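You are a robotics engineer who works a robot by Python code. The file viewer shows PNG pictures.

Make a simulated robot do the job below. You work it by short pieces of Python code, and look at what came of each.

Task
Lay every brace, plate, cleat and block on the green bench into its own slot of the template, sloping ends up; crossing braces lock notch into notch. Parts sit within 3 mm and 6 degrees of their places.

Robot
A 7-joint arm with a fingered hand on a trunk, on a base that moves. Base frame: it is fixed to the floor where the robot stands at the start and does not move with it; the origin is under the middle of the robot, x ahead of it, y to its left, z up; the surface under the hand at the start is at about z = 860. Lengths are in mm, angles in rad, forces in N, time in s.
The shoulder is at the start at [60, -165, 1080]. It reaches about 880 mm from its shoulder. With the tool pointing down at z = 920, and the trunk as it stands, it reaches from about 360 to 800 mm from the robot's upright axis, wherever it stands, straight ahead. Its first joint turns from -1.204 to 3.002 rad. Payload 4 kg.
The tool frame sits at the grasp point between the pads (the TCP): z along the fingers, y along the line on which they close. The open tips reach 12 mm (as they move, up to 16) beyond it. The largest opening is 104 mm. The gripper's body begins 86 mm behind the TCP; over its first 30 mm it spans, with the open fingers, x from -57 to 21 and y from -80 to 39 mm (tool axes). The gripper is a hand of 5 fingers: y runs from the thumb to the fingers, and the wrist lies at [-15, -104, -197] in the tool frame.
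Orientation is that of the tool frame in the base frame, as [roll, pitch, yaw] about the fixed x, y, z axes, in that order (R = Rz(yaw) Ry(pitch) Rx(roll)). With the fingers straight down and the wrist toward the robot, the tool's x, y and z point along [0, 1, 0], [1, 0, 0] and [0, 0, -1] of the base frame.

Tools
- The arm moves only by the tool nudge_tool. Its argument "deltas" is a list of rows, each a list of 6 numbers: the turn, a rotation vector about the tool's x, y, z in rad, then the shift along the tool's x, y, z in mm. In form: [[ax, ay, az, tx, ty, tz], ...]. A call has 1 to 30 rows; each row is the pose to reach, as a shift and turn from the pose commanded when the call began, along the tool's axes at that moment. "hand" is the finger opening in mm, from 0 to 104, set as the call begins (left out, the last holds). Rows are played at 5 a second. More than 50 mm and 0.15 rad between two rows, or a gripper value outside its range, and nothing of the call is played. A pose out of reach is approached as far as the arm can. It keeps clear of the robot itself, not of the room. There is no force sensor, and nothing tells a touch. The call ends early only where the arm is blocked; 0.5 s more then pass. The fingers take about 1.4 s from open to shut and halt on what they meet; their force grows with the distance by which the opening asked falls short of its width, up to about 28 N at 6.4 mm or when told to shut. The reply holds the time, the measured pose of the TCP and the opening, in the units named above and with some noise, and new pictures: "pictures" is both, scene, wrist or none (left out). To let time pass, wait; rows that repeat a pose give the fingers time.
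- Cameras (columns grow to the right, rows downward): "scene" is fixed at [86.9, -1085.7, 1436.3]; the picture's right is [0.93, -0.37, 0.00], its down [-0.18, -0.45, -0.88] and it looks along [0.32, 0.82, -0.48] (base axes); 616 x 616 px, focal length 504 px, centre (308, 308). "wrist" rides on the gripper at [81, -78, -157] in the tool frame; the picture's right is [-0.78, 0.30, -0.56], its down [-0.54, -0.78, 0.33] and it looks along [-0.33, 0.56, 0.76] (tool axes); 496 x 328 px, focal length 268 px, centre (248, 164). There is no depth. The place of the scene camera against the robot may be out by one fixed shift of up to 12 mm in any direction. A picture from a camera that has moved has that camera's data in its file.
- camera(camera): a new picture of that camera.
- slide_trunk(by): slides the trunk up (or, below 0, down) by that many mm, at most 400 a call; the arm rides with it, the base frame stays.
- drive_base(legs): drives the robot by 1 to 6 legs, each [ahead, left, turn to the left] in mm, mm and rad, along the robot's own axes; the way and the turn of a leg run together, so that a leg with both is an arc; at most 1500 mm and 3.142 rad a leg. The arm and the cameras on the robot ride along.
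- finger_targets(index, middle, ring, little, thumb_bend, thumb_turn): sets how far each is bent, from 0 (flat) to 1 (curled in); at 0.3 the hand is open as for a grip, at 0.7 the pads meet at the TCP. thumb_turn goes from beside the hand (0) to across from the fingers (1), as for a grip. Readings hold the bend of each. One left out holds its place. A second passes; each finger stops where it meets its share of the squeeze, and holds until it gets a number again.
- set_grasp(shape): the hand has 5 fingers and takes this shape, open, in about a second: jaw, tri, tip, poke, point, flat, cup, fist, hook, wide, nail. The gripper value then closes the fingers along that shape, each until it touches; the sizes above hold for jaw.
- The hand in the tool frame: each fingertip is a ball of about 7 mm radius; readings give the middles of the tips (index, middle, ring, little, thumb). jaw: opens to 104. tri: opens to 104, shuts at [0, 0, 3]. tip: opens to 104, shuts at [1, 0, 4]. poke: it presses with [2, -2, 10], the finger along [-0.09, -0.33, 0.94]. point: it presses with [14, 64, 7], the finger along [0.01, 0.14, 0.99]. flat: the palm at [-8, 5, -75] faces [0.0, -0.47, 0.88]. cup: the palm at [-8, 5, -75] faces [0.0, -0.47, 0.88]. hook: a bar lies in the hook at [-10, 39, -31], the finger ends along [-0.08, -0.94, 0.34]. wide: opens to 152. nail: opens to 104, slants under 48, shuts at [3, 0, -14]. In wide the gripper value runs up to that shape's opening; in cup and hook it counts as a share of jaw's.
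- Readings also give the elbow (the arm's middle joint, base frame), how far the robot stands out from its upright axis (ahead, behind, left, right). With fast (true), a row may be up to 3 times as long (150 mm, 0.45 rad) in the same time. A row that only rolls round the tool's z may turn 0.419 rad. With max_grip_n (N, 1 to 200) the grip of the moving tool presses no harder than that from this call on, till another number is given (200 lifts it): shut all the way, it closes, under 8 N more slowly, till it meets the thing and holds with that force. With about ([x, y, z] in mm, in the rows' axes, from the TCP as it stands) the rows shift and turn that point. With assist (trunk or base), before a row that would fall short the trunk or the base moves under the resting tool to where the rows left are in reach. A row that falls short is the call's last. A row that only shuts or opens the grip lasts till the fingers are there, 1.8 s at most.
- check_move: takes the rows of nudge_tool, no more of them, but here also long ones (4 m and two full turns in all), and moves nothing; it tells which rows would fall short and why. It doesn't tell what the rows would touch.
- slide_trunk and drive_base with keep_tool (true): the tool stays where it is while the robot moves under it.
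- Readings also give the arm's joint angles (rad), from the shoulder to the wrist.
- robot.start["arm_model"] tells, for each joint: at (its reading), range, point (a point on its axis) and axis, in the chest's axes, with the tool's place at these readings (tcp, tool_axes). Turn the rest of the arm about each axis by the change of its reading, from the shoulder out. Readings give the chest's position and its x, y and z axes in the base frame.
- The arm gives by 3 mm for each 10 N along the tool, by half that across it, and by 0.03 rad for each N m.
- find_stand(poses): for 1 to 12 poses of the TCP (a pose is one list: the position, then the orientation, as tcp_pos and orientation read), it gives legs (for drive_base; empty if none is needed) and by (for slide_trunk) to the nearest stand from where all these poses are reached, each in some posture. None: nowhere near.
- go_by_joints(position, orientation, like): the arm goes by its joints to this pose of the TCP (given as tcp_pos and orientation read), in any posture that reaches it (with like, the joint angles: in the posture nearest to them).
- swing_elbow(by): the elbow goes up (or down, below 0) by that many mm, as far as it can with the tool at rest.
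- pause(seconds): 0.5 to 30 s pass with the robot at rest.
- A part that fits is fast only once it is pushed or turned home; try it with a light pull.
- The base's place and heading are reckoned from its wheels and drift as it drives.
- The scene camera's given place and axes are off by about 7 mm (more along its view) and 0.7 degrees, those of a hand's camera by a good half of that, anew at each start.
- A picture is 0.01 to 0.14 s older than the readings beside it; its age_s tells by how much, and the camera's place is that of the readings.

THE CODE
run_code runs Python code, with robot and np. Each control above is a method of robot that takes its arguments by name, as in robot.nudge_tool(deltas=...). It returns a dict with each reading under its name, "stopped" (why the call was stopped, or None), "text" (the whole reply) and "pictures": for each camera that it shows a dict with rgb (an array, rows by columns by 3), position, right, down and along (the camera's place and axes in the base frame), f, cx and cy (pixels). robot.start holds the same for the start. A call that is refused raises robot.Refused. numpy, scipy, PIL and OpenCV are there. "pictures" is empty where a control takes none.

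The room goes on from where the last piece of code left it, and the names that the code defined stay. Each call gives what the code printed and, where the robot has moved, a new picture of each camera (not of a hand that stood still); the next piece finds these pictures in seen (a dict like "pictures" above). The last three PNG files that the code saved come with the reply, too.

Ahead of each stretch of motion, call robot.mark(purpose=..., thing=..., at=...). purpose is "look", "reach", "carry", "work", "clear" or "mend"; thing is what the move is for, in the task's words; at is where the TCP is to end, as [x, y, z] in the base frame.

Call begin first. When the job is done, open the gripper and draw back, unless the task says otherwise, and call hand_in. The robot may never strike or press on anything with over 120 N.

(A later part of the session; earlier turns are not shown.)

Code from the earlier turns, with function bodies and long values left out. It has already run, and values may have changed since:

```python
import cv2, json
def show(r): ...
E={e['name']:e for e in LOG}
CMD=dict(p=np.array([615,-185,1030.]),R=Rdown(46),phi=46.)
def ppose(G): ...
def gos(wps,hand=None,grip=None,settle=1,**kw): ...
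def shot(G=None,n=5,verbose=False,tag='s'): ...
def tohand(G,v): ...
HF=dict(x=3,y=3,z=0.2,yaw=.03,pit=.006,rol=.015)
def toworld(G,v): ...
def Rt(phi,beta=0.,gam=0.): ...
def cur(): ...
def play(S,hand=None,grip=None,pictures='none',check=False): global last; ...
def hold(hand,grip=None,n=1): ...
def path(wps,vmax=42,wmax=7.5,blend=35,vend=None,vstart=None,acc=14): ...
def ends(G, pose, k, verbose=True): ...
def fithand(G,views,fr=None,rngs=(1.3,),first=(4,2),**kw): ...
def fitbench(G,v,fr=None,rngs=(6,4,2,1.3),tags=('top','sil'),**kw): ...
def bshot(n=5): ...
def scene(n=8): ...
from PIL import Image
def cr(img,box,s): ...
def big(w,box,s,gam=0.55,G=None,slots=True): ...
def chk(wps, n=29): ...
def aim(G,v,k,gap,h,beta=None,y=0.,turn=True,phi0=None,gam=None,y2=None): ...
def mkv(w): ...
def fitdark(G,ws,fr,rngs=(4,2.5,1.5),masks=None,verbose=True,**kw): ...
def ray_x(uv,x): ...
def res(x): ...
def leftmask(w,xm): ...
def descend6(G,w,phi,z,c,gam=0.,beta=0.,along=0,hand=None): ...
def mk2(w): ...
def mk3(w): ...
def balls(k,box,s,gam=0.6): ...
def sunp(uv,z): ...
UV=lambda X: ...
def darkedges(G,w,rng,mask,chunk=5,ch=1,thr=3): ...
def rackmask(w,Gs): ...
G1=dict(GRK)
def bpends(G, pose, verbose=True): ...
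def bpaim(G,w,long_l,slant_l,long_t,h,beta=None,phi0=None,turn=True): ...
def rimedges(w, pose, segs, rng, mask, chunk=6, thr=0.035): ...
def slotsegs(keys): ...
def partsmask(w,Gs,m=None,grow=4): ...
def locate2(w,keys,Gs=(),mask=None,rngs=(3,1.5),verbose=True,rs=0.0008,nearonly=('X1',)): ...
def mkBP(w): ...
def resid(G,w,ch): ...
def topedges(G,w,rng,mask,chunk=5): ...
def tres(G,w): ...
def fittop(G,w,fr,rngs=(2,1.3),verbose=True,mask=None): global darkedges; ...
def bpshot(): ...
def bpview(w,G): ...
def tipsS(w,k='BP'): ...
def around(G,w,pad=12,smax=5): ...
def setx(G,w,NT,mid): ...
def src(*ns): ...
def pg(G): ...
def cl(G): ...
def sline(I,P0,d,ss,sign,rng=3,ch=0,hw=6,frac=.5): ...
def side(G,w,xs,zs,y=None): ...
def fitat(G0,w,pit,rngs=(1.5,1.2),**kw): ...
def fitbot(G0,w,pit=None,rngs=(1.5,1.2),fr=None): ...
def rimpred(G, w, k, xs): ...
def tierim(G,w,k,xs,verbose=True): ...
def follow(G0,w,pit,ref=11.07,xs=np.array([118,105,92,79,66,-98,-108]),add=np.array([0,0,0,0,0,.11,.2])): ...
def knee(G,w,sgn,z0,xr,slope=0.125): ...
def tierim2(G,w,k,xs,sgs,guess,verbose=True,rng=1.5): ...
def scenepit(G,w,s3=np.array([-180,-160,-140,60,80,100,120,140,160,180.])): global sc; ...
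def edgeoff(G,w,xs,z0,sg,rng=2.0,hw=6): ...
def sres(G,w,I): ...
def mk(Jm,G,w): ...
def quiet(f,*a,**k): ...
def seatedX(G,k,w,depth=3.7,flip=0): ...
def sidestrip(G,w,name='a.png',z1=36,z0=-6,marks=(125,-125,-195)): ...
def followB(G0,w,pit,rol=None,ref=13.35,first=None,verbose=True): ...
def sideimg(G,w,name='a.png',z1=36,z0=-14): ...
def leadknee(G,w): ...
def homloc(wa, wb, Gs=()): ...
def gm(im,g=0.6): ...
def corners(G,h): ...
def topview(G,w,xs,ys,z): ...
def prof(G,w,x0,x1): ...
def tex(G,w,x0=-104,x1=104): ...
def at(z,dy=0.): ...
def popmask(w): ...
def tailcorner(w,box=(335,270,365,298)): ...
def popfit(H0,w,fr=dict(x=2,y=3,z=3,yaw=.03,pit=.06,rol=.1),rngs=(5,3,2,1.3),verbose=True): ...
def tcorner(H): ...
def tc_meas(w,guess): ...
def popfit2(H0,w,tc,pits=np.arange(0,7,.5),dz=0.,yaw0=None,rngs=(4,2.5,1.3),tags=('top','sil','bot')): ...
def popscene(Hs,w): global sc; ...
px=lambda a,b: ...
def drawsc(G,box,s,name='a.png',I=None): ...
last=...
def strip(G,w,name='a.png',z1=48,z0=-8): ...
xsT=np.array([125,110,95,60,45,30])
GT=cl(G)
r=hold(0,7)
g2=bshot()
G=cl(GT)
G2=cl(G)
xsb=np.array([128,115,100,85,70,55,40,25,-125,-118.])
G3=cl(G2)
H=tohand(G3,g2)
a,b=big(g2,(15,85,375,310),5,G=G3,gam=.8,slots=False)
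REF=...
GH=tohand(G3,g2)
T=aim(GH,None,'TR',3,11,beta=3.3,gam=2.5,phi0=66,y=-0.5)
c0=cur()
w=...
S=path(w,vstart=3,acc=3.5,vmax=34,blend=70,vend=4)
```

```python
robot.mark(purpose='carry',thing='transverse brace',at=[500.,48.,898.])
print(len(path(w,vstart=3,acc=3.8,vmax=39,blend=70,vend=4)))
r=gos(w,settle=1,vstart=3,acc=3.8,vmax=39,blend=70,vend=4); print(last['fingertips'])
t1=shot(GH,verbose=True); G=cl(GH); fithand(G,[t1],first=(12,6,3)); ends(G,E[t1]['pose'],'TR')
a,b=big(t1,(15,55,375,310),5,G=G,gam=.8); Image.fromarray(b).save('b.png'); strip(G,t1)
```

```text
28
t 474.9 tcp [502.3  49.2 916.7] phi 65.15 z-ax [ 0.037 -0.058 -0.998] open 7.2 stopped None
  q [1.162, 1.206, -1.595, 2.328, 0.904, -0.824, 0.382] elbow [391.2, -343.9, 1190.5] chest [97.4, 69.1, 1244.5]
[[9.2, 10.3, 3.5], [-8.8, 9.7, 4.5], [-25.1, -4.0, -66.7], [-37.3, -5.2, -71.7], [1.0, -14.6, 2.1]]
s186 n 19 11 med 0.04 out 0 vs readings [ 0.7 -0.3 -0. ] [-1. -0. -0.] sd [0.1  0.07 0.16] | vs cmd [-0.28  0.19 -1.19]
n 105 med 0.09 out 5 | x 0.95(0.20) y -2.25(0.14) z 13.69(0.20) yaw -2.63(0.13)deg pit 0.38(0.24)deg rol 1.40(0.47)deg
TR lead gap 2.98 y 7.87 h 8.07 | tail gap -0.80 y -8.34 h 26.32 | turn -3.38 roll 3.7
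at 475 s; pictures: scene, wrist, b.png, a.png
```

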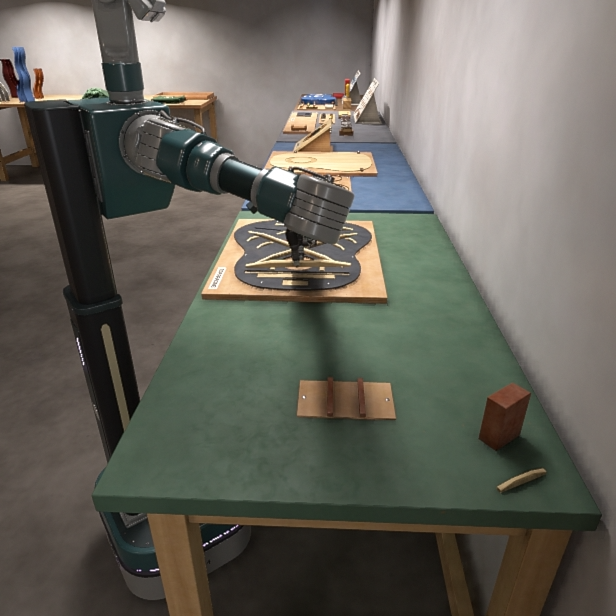

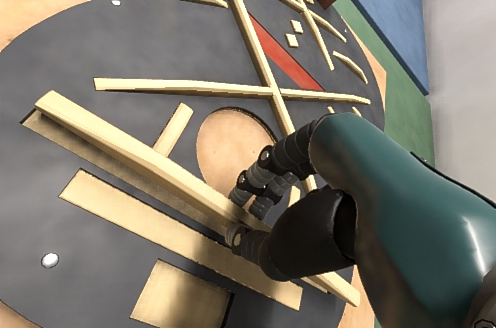

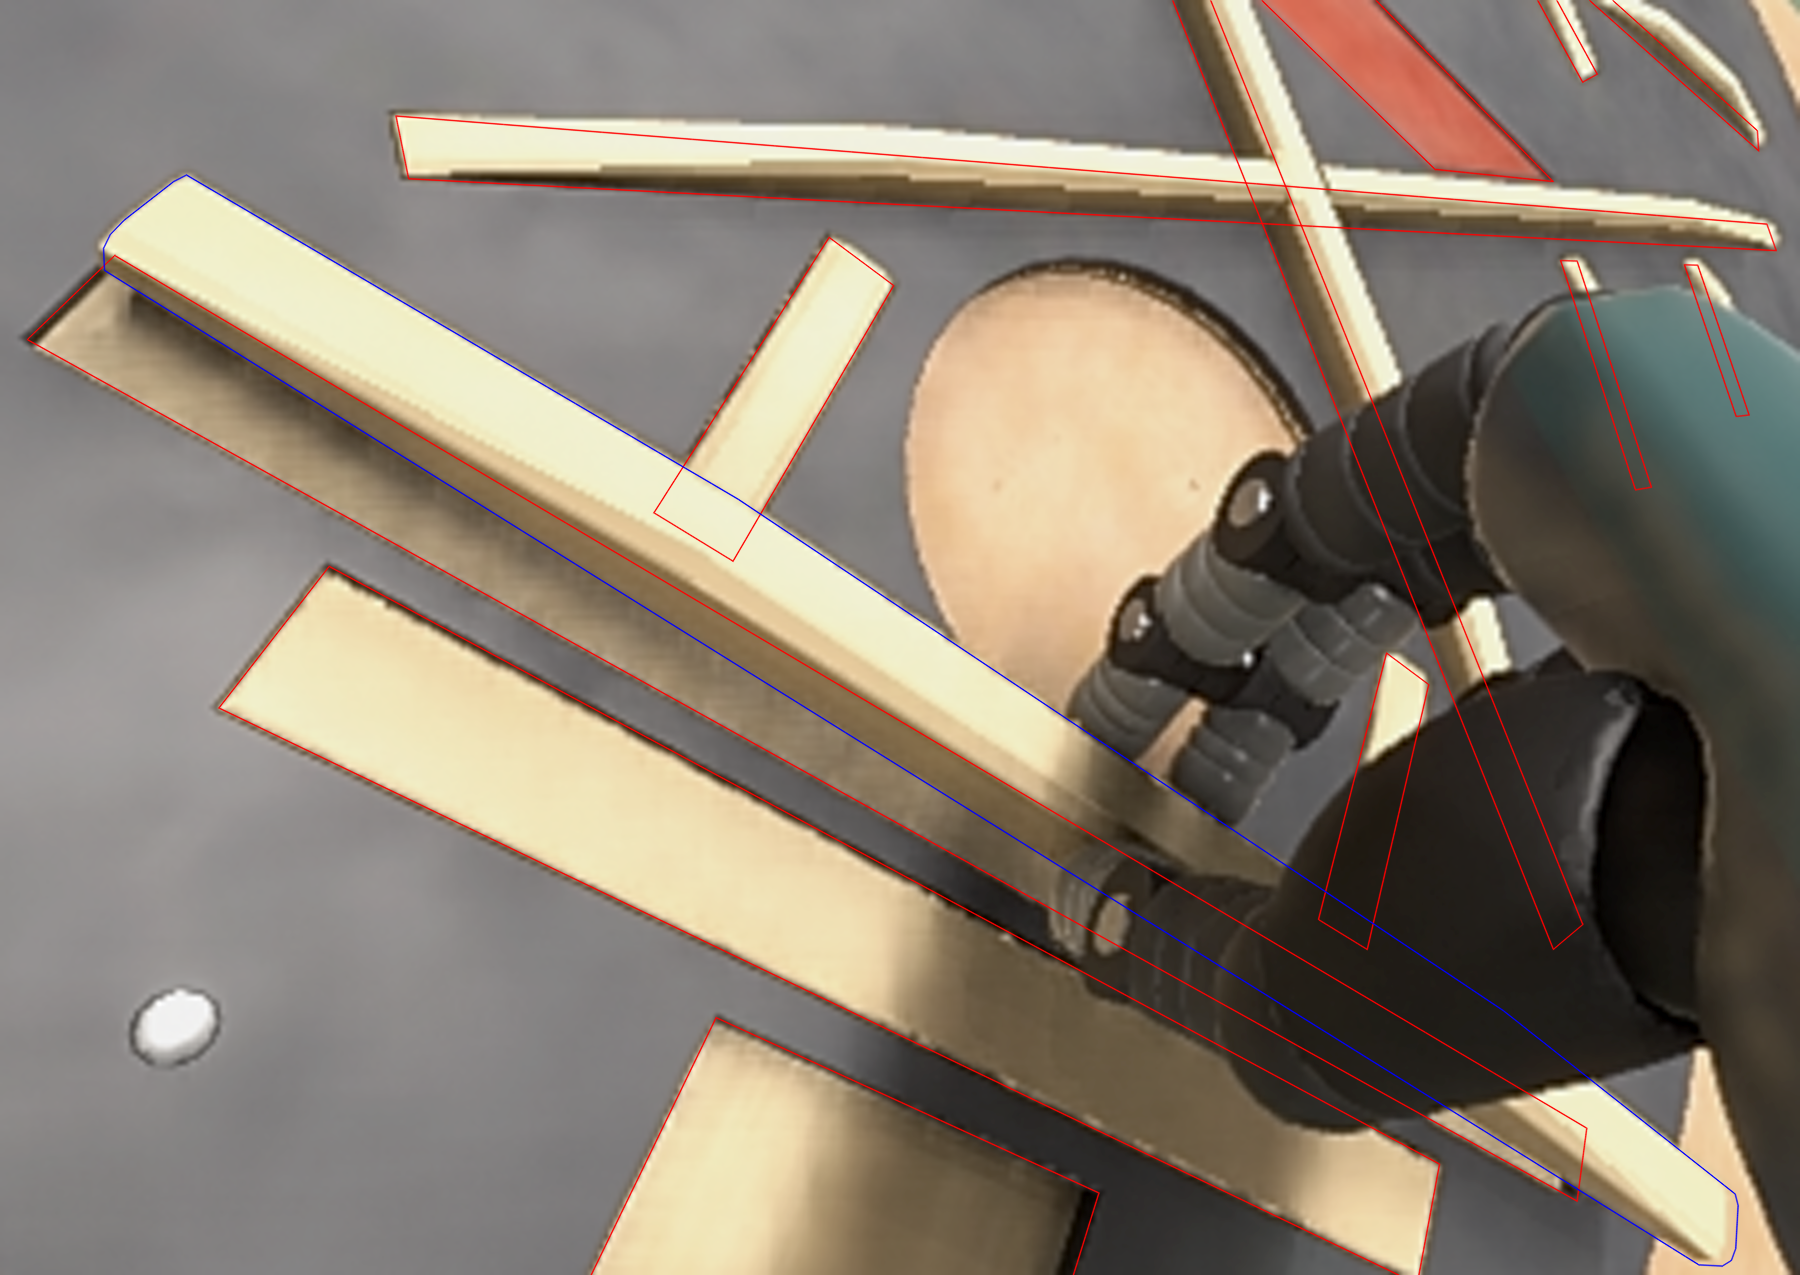

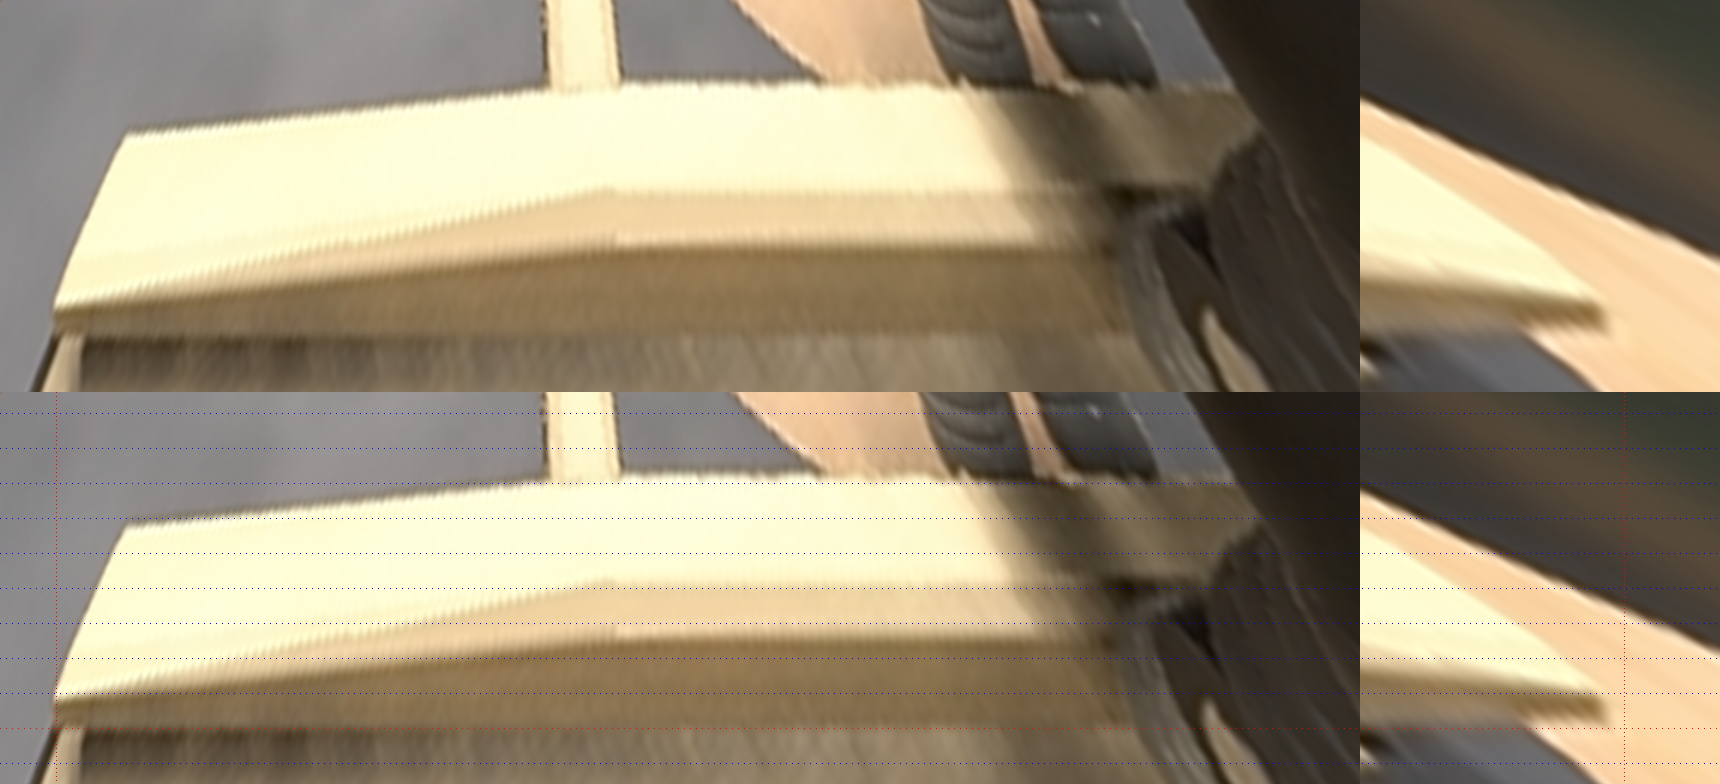

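```python
sc=scene(10); s3=np.array([-125,-110,-95,-80,-60,-45,40,55,70,85,100,115,128.])
def tailx(G,w):
    # apparent x of the two ends on the near side plane
    out=[]
    for sg in(1,-1):
        xs_=sg*np.arange(128,148,.1); pr=side(G,w,xs_,np.linspace(1,2.8,5)).mean(0); out.append(pr)
    return out
for pit in (0.4,-0.5,-1.2,-2):
    K=cl(G); K['yaw']+=-0.45*(np.radians(pit)-K['pit']); K['pit']=np.radians(pit)
    fithand(K,[t1],fr=dict(x=3,y=3,yaw=.03,rol=.015),first=None,rngs=(2,1.3),verbose=False); d=sres(K,t1,sc['rgb'])
    print(pit,np.round(d,1),'slope deg %.2f'%np.degrees(np.polyfit(s3,d,1)[0])); ends(K,E[t1]['pose'],'TR')
drawsc(toworld(G,t1),(236,250,372,290),14,'c.png')
cv2.imwrite('a.png',cv2.cvtColor(cr(np.clip(sc['rgb'],0,255).astype(np.uint8),(236,250,372,290),14),cv2.COLOR_RGB2BGR))
```

```text
0.4 [-2.9 -2.5 -1.  -1.3 -2.2 -3.2 -0.6 -0.4 -0.8  0.8  0.9 -1.1 -1.4] slope deg 0.52
TR lead gap 2.98 y 7.90 h 8.03 | tail gap -0.78 y -8.39 h 26.36 | turn -3.40 roll 3.6
-0.5 [-1.5 -1.3 -0.1  0.1 -1.5 -2.4 -1.1 -1.  -1.5  7.1 -0.  -2.4 -3. ] slope deg 0.17
TR lead gap 3.49 y 6.97 h 10.27 | tail gap -1.66 y -7.35 h 24.20 | turn -2.98 roll 3.0
-1.2 [-0.3 -0.3  0.7  0.5 -1.  -1.8 -1.4 -1.4 -1.9  7.  -0.9 -3.5 -4.3] slope deg -0.30
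TR lead gap 3.87 y 6.25 h 12.00 | tail gap -2.27 y -6.59 h 22.52 | turn -2.67 roll 2.6
-2 [ 0.1  0.2  0.7  1.  -0.3 -0.1 -2.1 -2.  -2.  -2.8 -0.1 -3.6 -5. ] slope deg -0.93
TR lead gap 8.94 y 5.40 h 14.26 | tail gap -7.49 y -6.60 h 20.89 | turn -2.50 roll 2.7
at 475 s; pictures: c.png, a.png
```

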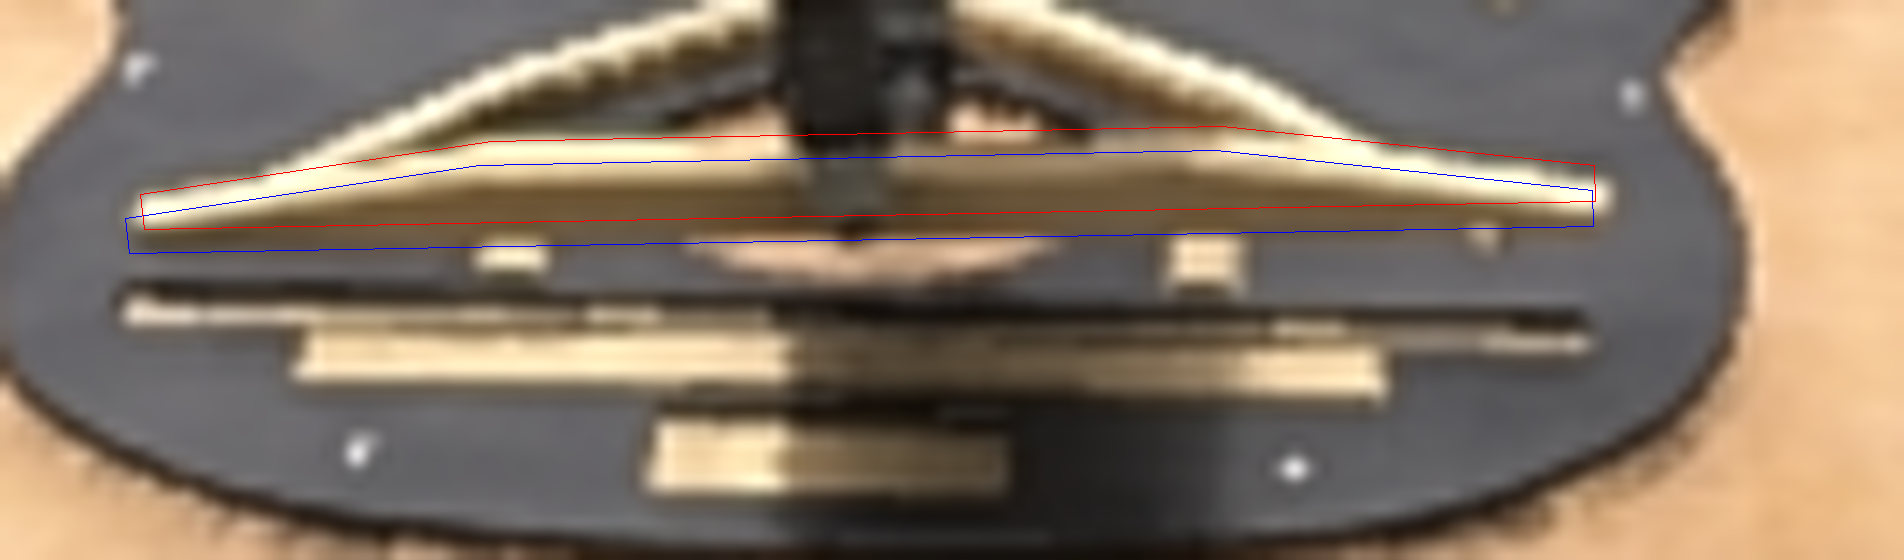

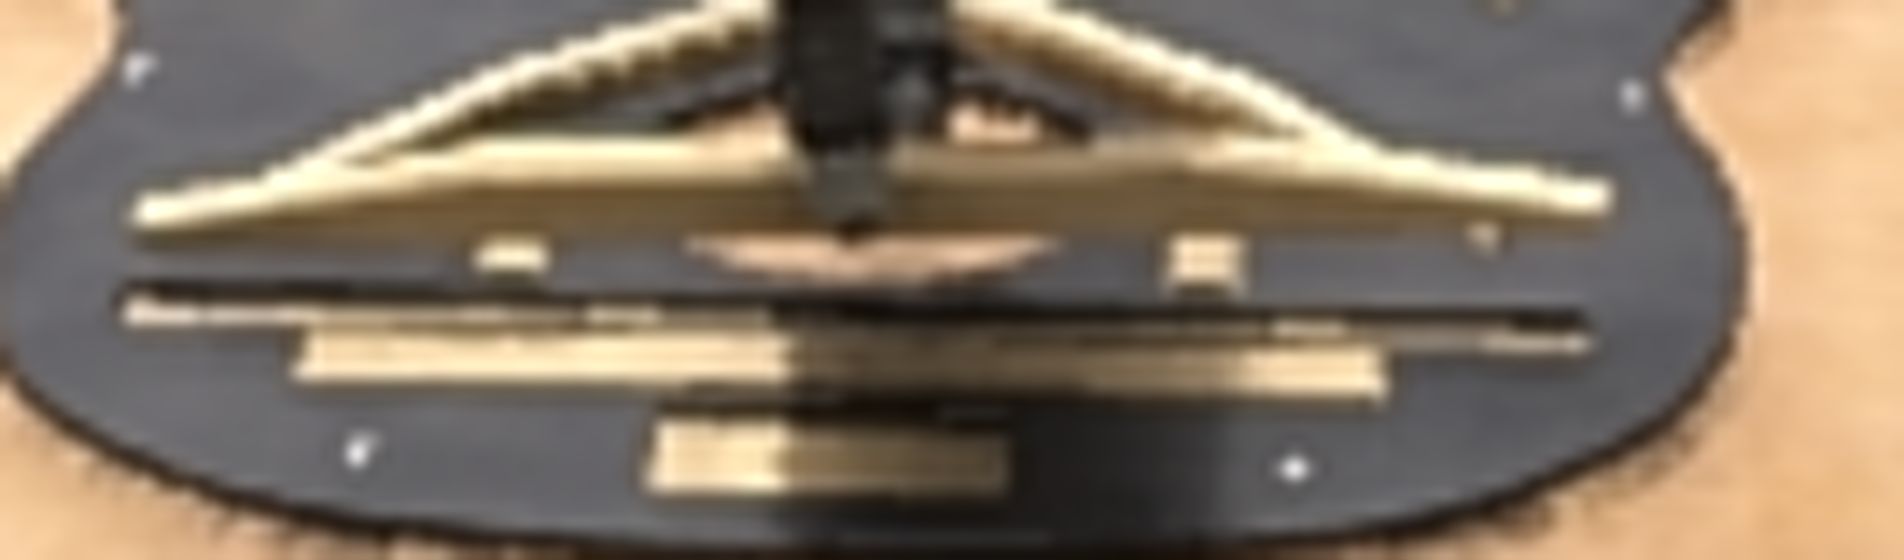

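```python
def fitT(G0,w,pit,verbose=True,first=None):
    K=cl(G0); K['yaw']+=-0.45*(np.radians(pit)-K['pit']); K['pit']=np.radians(pit)
    fithand(K,[w],fr=dict(x=2,y=2,yaw=.03,rol=.01),first=first,rngs=(2,1.3),verbose=verbose); return K
GH=fitT(G,t1,-0.5); ends(GH,E[t1]['pose'],'TR')
T=aim(GH,t1,'TR',3.0,2.5,beta=3.6,y=-1.2,y2=-0.6); print(T-cur())
robot.mark(purpose='carry',thing='transverse brace',at=list(map(float,T[:3])))
T0=cur(); A=T.copy(); A[2]=T0[2]-2.5
r=gos([A,T],settle=2,vstart=3,acc=3,vmax=8,vend=3,blend=5)
t2=shot(GH,verbose=True); G=fitT(GH,t2,-0.5,first=(4,2)); ends(G,E[t2]['pose'],'TR')
sc=scene(8); print(np.round(sres(G,t2,sc['rgb']),1))
a,b=big(t2,(15,55,375,310),5,G=G,gam=.8); Image.fromarray(b).save('b.png'); strip(G,t2); drawsc(toworld(G,t2),(236,250,372,290),14,'c.png')
```

```text
n 104 med 0.14 out 5 | x 0.27(0.05) y -2.23(0.10) yaw -2.21(0.04)deg rol 0.94(0.38)deg
TR lead gap 3.49 y 6.96 h 10.27 | tail gap -1.65 y -7.41 h 24.20 | turn -2.99 roll 3.2
[-0.80195848 -0.41670236 -7.01162628  3.11946878  0.3         0.        ]
t 475.8 tcp [502.3  47.9 912. ] phi 68.45 z-ax [ 0.042 -0.061 -0.997] open 7.9 stopped None
  q [1.162, 1.206, -1.609, 2.306, 0.946, -0.789, 0.288] elbow [390.5, -343.5, 1190.2] chest [97.5, 69.1, 1244.5]
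s187 n 15 11 med 0.05 out 0 vs readings [-0.2  0.2 -0.8] [-0.9  0.4 -0.4] sd [0.1  0.07 0.19] | vs cmd [-0.08 -0.42 -0.5 ]
n 110 med 0.11 out 14 | x -0.23(0.14) y -2.12(0.06) yaw 0.65(0.03)deg rol 2.54(0.26)deg
TR lead gap 4.08 y -9.02 h 3.89 | tail gap -2.19 y 6.44 h 18.01 | turn 3.22 roll 4.8
[-5.1 -3.8 -0.4 -3.1 -4.6 -5.  -0.7 -0.1 -0.6 -0.8 -0.9 -1.1 -1.2]
at 476 s; pictures: scene, wrist, b.png, a.png, c.png
```

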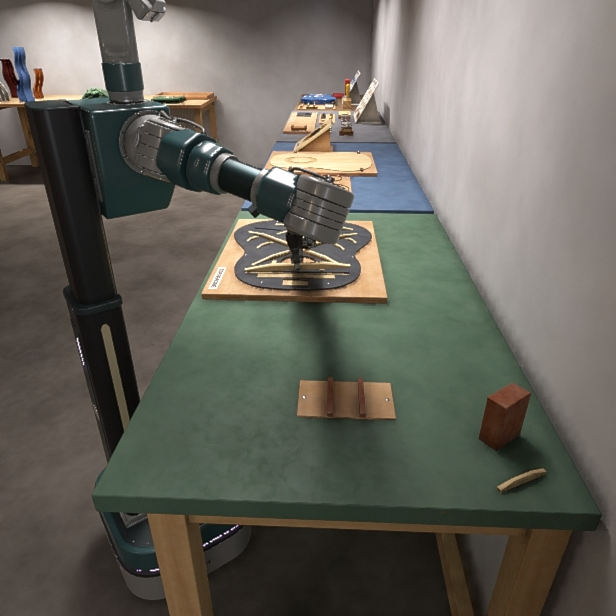

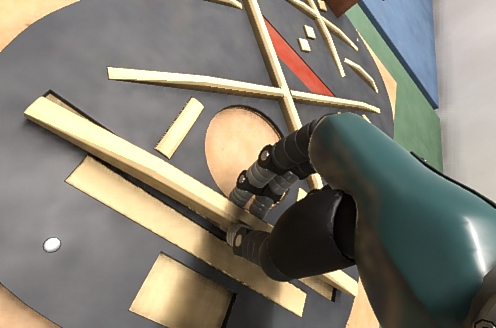

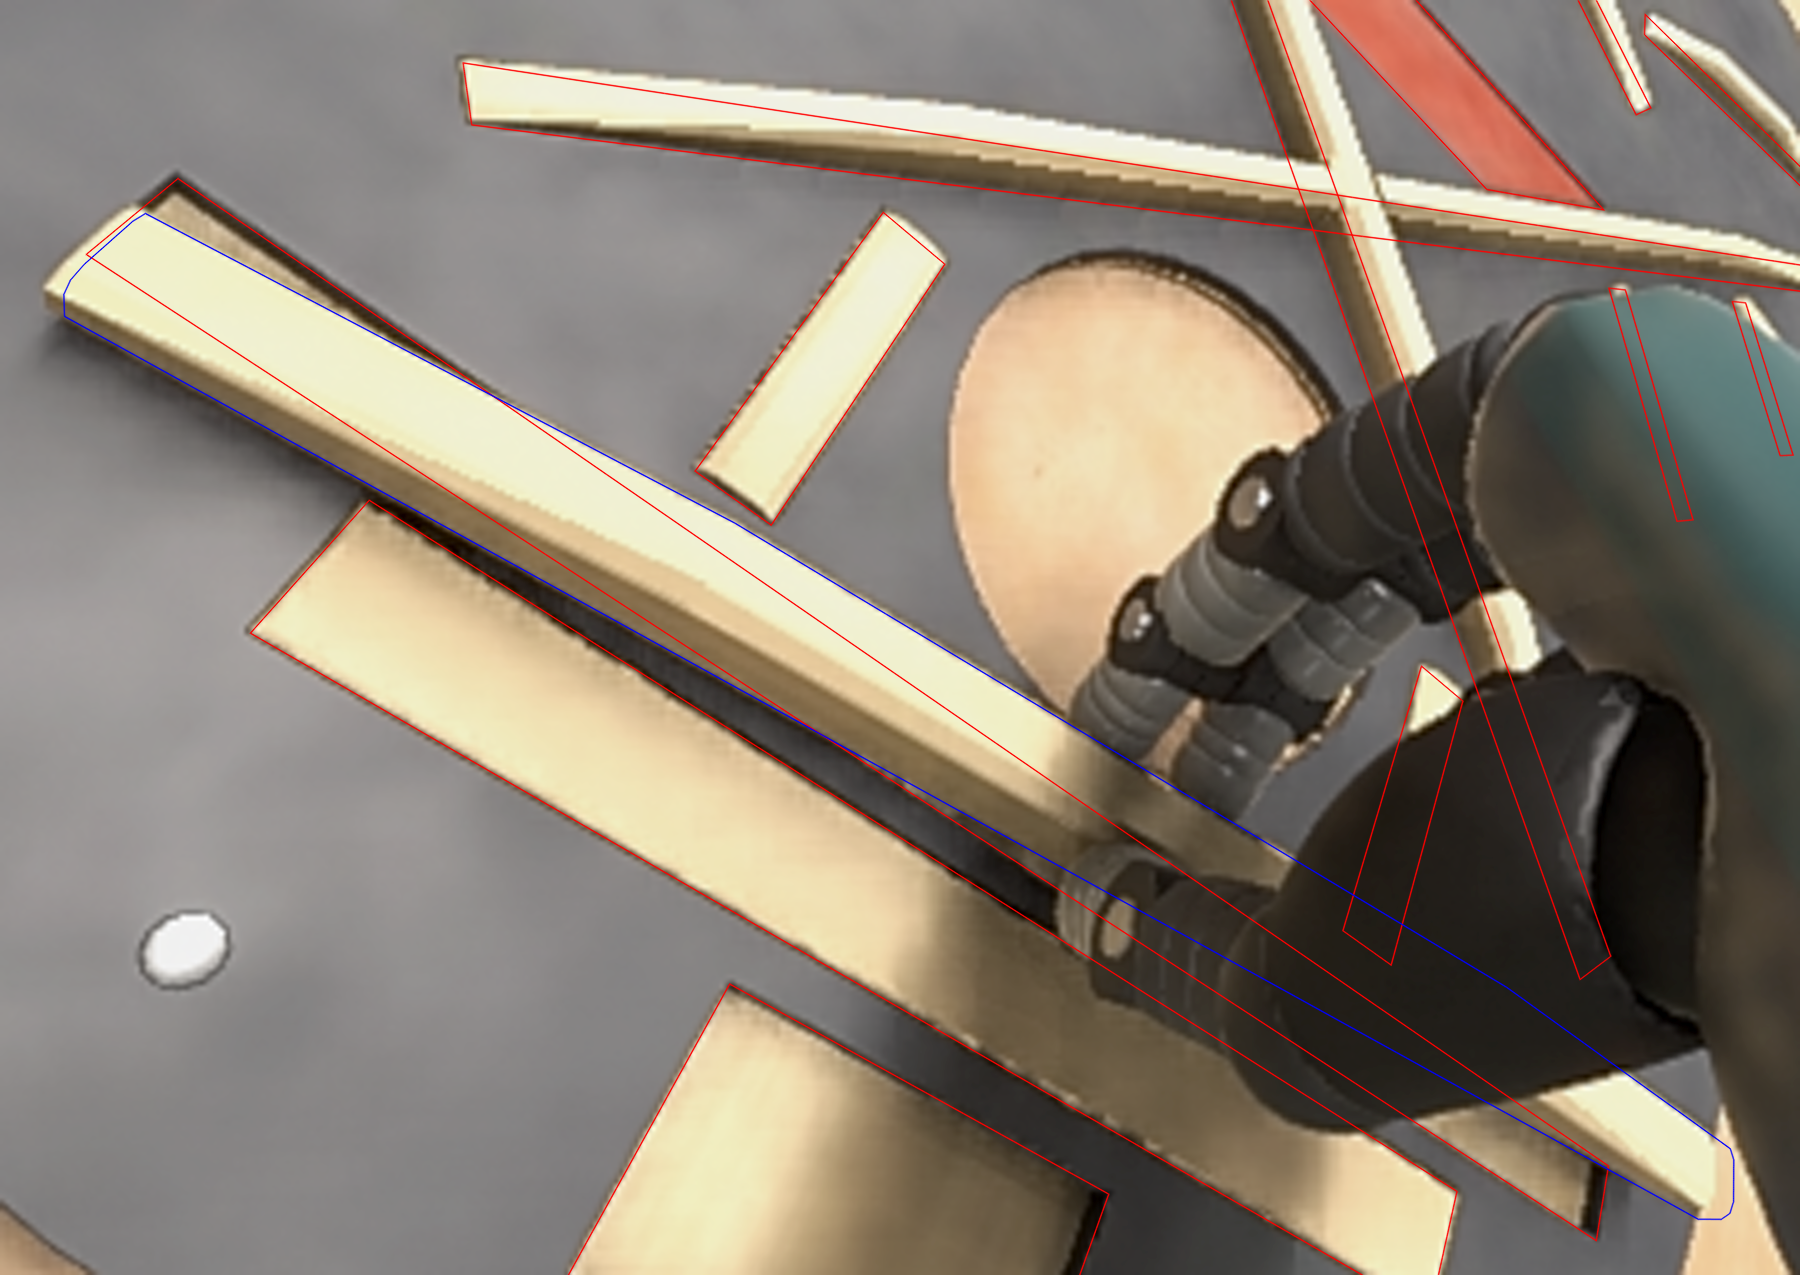

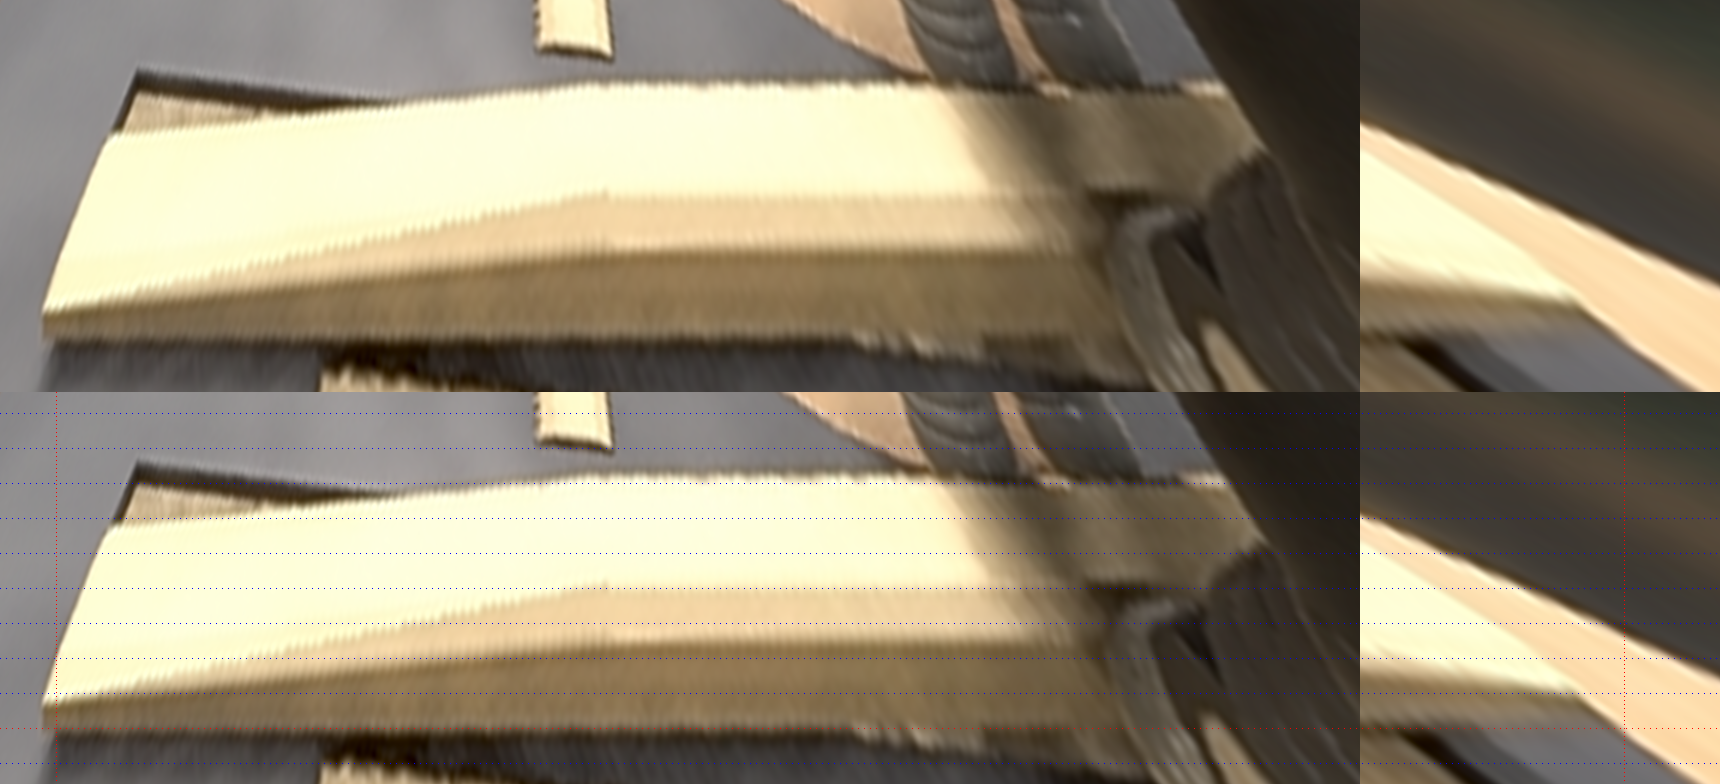

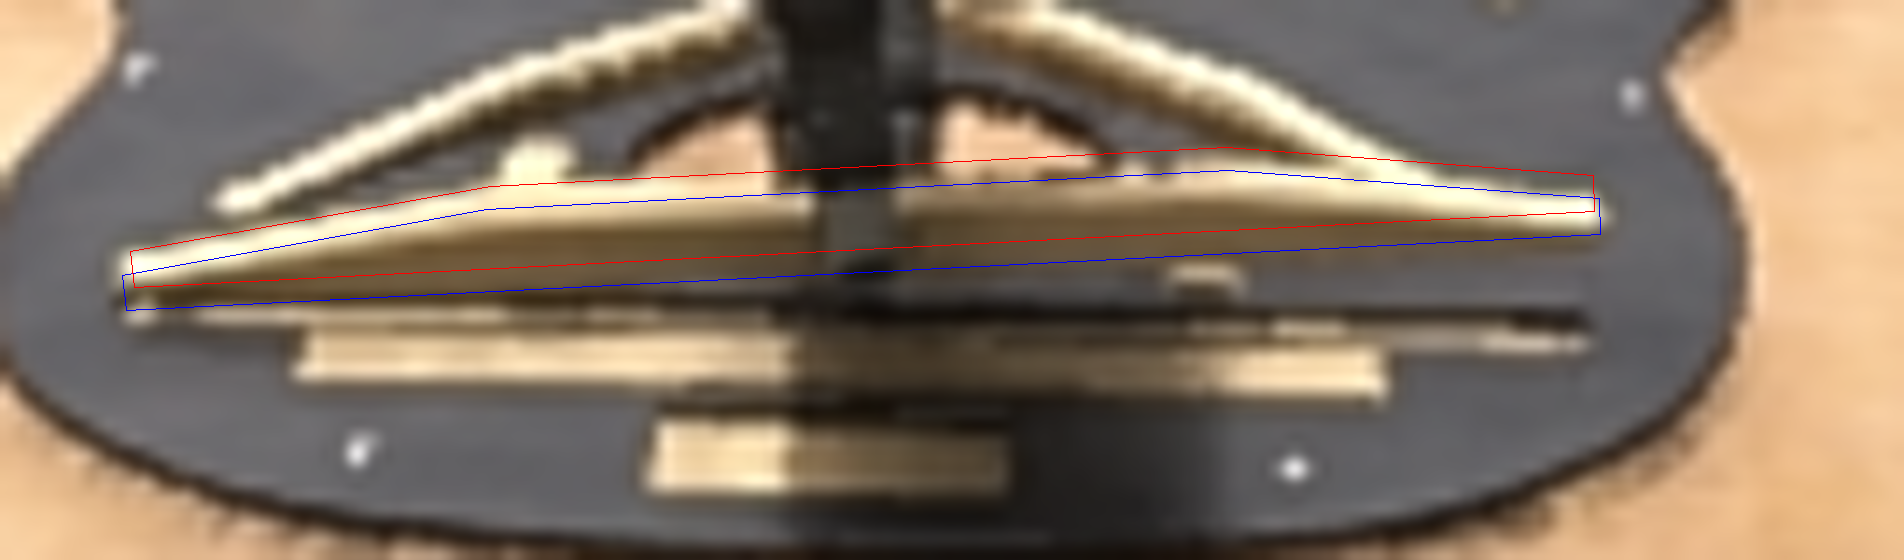

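```python
print(last['fingertips'], last['opening'])
import time
for i in range(3):
    t=shot(G,n=2); K=cl(G); K['x']+=1.5; K=fitT(K,t,-1.2,first=(4,2)); ends(K,E[t]['pose'],'TR'); 
r=robot.camera(camera='wrist'); print(r['time'],r['fingertips'],r['opening'])
t3=shot(G); 
for pit in (-0.8,-1.3,-1.8):
    K=cl(G); K['x']+=1.5; K=fitT(K,t3,pit,first=(4,2)); ends(K,E[t3]['pose'],'TR'); d=sres(K,t3,sc['rgb']); print(np.round(d,1))
    if pit==-1.3: G1=K
a,b=big(t3,(15,55,375,310),5,G=G1,gam=.8); Image.fromarray(b).save('b.png'); strip(G1,t3)
```

```text
[[9.2, 10.3, 3.5], [-8.8, 9.7, 4.5], [-25.1, -4.0, -66.7], [-37.3, -5.2, -71.7], [-0.3, -12.7, 2.4]] 7.9
n 120 med 0.10 out 15 | x 0.59(0.04) y -2.02(0.06) yaw 1.01(0.03)deg rol 1.97(0.25)deg
TR lead gap 3.22 y -9.89 h 5.38 | tail gap -1.35 y 7.48 h 16.27 | turn 3.62 roll 4.3
n 120 med 0.09 out 15 | x 0.60(0.04) y -2.03(0.06) yaw 1.01(0.03)deg rol 2.12(0.25)deg
TR lead gap 3.21 y -9.89 h 5.38 | tail gap -1.35 y 7.45 h 16.27 | turn 3.61 roll 4.4
n 120 med 0.10 out 15 | x 0.60(0.04) y -2.03(0.06) yaw 1.01(0.03)deg rol 2.13(0.25)deg
TR lead gap 3.21 y -9.89 h 5.38 | tail gap -1.34 y 7.45 h 16.27 | turn 3.61 roll 4.4
Traceback (most recent call last):
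  File "code371", line 5, in <module>
    r=robot.camera(camera='wrist'); print(r['time'],r['fingertips'],r['opening'])
                                          ~^^^^^^^^
KeyError: 'time'
at 476 s; pictures: none, as the robot has not moved
```

```python
t3=shot(G)
for pit in (-0.8,-1.3,-1.8):
    K=cl(G); K['x']+=1.0; K=fitT(K,t3,pit,first=(4,2),verbose=False); ends(K,E[t3]['pose'],'TR'); d=sres(K,t3,sc['rgb']); print(np.round(d,1))
    if pit==-1.3: G1=K
strip(G1,t3)
GH=G1
T=aim(GH,t3,'TR',3.0,2.5,beta=4.3,y=-3.5,y2=2.5); print(T-cur())
robot.mark(purpose='carry',thing='transverse brace',at=list(map(float,T[:3])))
T0=cur(); ts=[0.1,0.35,0.65,0.9,1,1,1]
r=play([T0+(T-T0)*t for t in ts]); show(r)
t4=shot(GH,verbose=True); G=fitT(GH,t4,-1.3,first=(8,4,2)); ends(G,E[t4]['pose'],'TR')
sc=scene(8); print(np.round(sres(G,t4,sc['rgb']),1))
a,b=big(t4,(15,55,375,310),5,G=G,gam=.8); Image.fromarray(b).save('b.png'); strip(G,t4); drawsc(toworld(G,t4),(236,250,372,290),14,'c.png')
```

```text
TR lead gap 2.97 y -9.54 h 4.38 | tail gap -1.07 y 7.01 h 17.24 | turn 3.45 roll 4.6
[-4.5 -3.2  0.3 -2.7 -4.2 -4.9 -0.8 -0.  -0.9 -1.2 -1.3 -1.6 -1.7]
TR lead gap 3.28 y -9.98 h 5.63 | tail gap -1.42 y 7.57 h 16.03 | turn 3.65 roll 4.3
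[-3.7 -2.5  1.  -2.2 -3.8 -4.5 -1.  -0.4 -1.4 -1.7 -1.9 -2.4 -2.6]
TR lead gap 3.58 y -10.40 h 6.87 | tail gap -1.74 y 8.15 h 14.83 | turn 3.86 roll 3.9
[-2.9 -1.8  1.9 -1.7 -3.2 -4.1 -1.2 -0.8 -1.8 -2.2 -2.6 -3.2 -3.5]
[ 0.14549523  0.71637806 -1.46131547 -2.40507536  0.7         0.        ]
t 477.3 tcp [501.5  47.8 909.4] phi 65.71 z-ax [ 0.044 -0.073 -0.996] open 7.1 stopped None
  q [1.143, 1.197, -1.6, 2.325, 0.871, -0.826, 0.379] elbow [394.2, -344.0, 1184.0] chest [97.5, 69.2, 1244.5]
s192 n 11 11 med 0.08 out 0 vs readings [-0.6 -0.   0.3] [-1.1  0.1  0.1] sd [0.11 0.08 0.22] | vs cmd [-1.64 -1.03 -0.55]
n 116 med 0.09 out 11 | x 1.45(0.04) y -2.25(0.07) yaw -0.10(0.03)deg rol 2.21(0.28)deg
TR lead gap 0.86 y -1.52 h 2.66 | tail gap 0.57 y -2.55 h 16.04 | turn -0.22 roll 5.0
[-4.4 -1.1 -3.3 -2.9 -2.  -0.3 -0.8  0.6 -0.9 -0.8 -0.9 -1.2 -1.3]
at 477 s; pictures: scene, wrist, b.png, a.png, c.png
```

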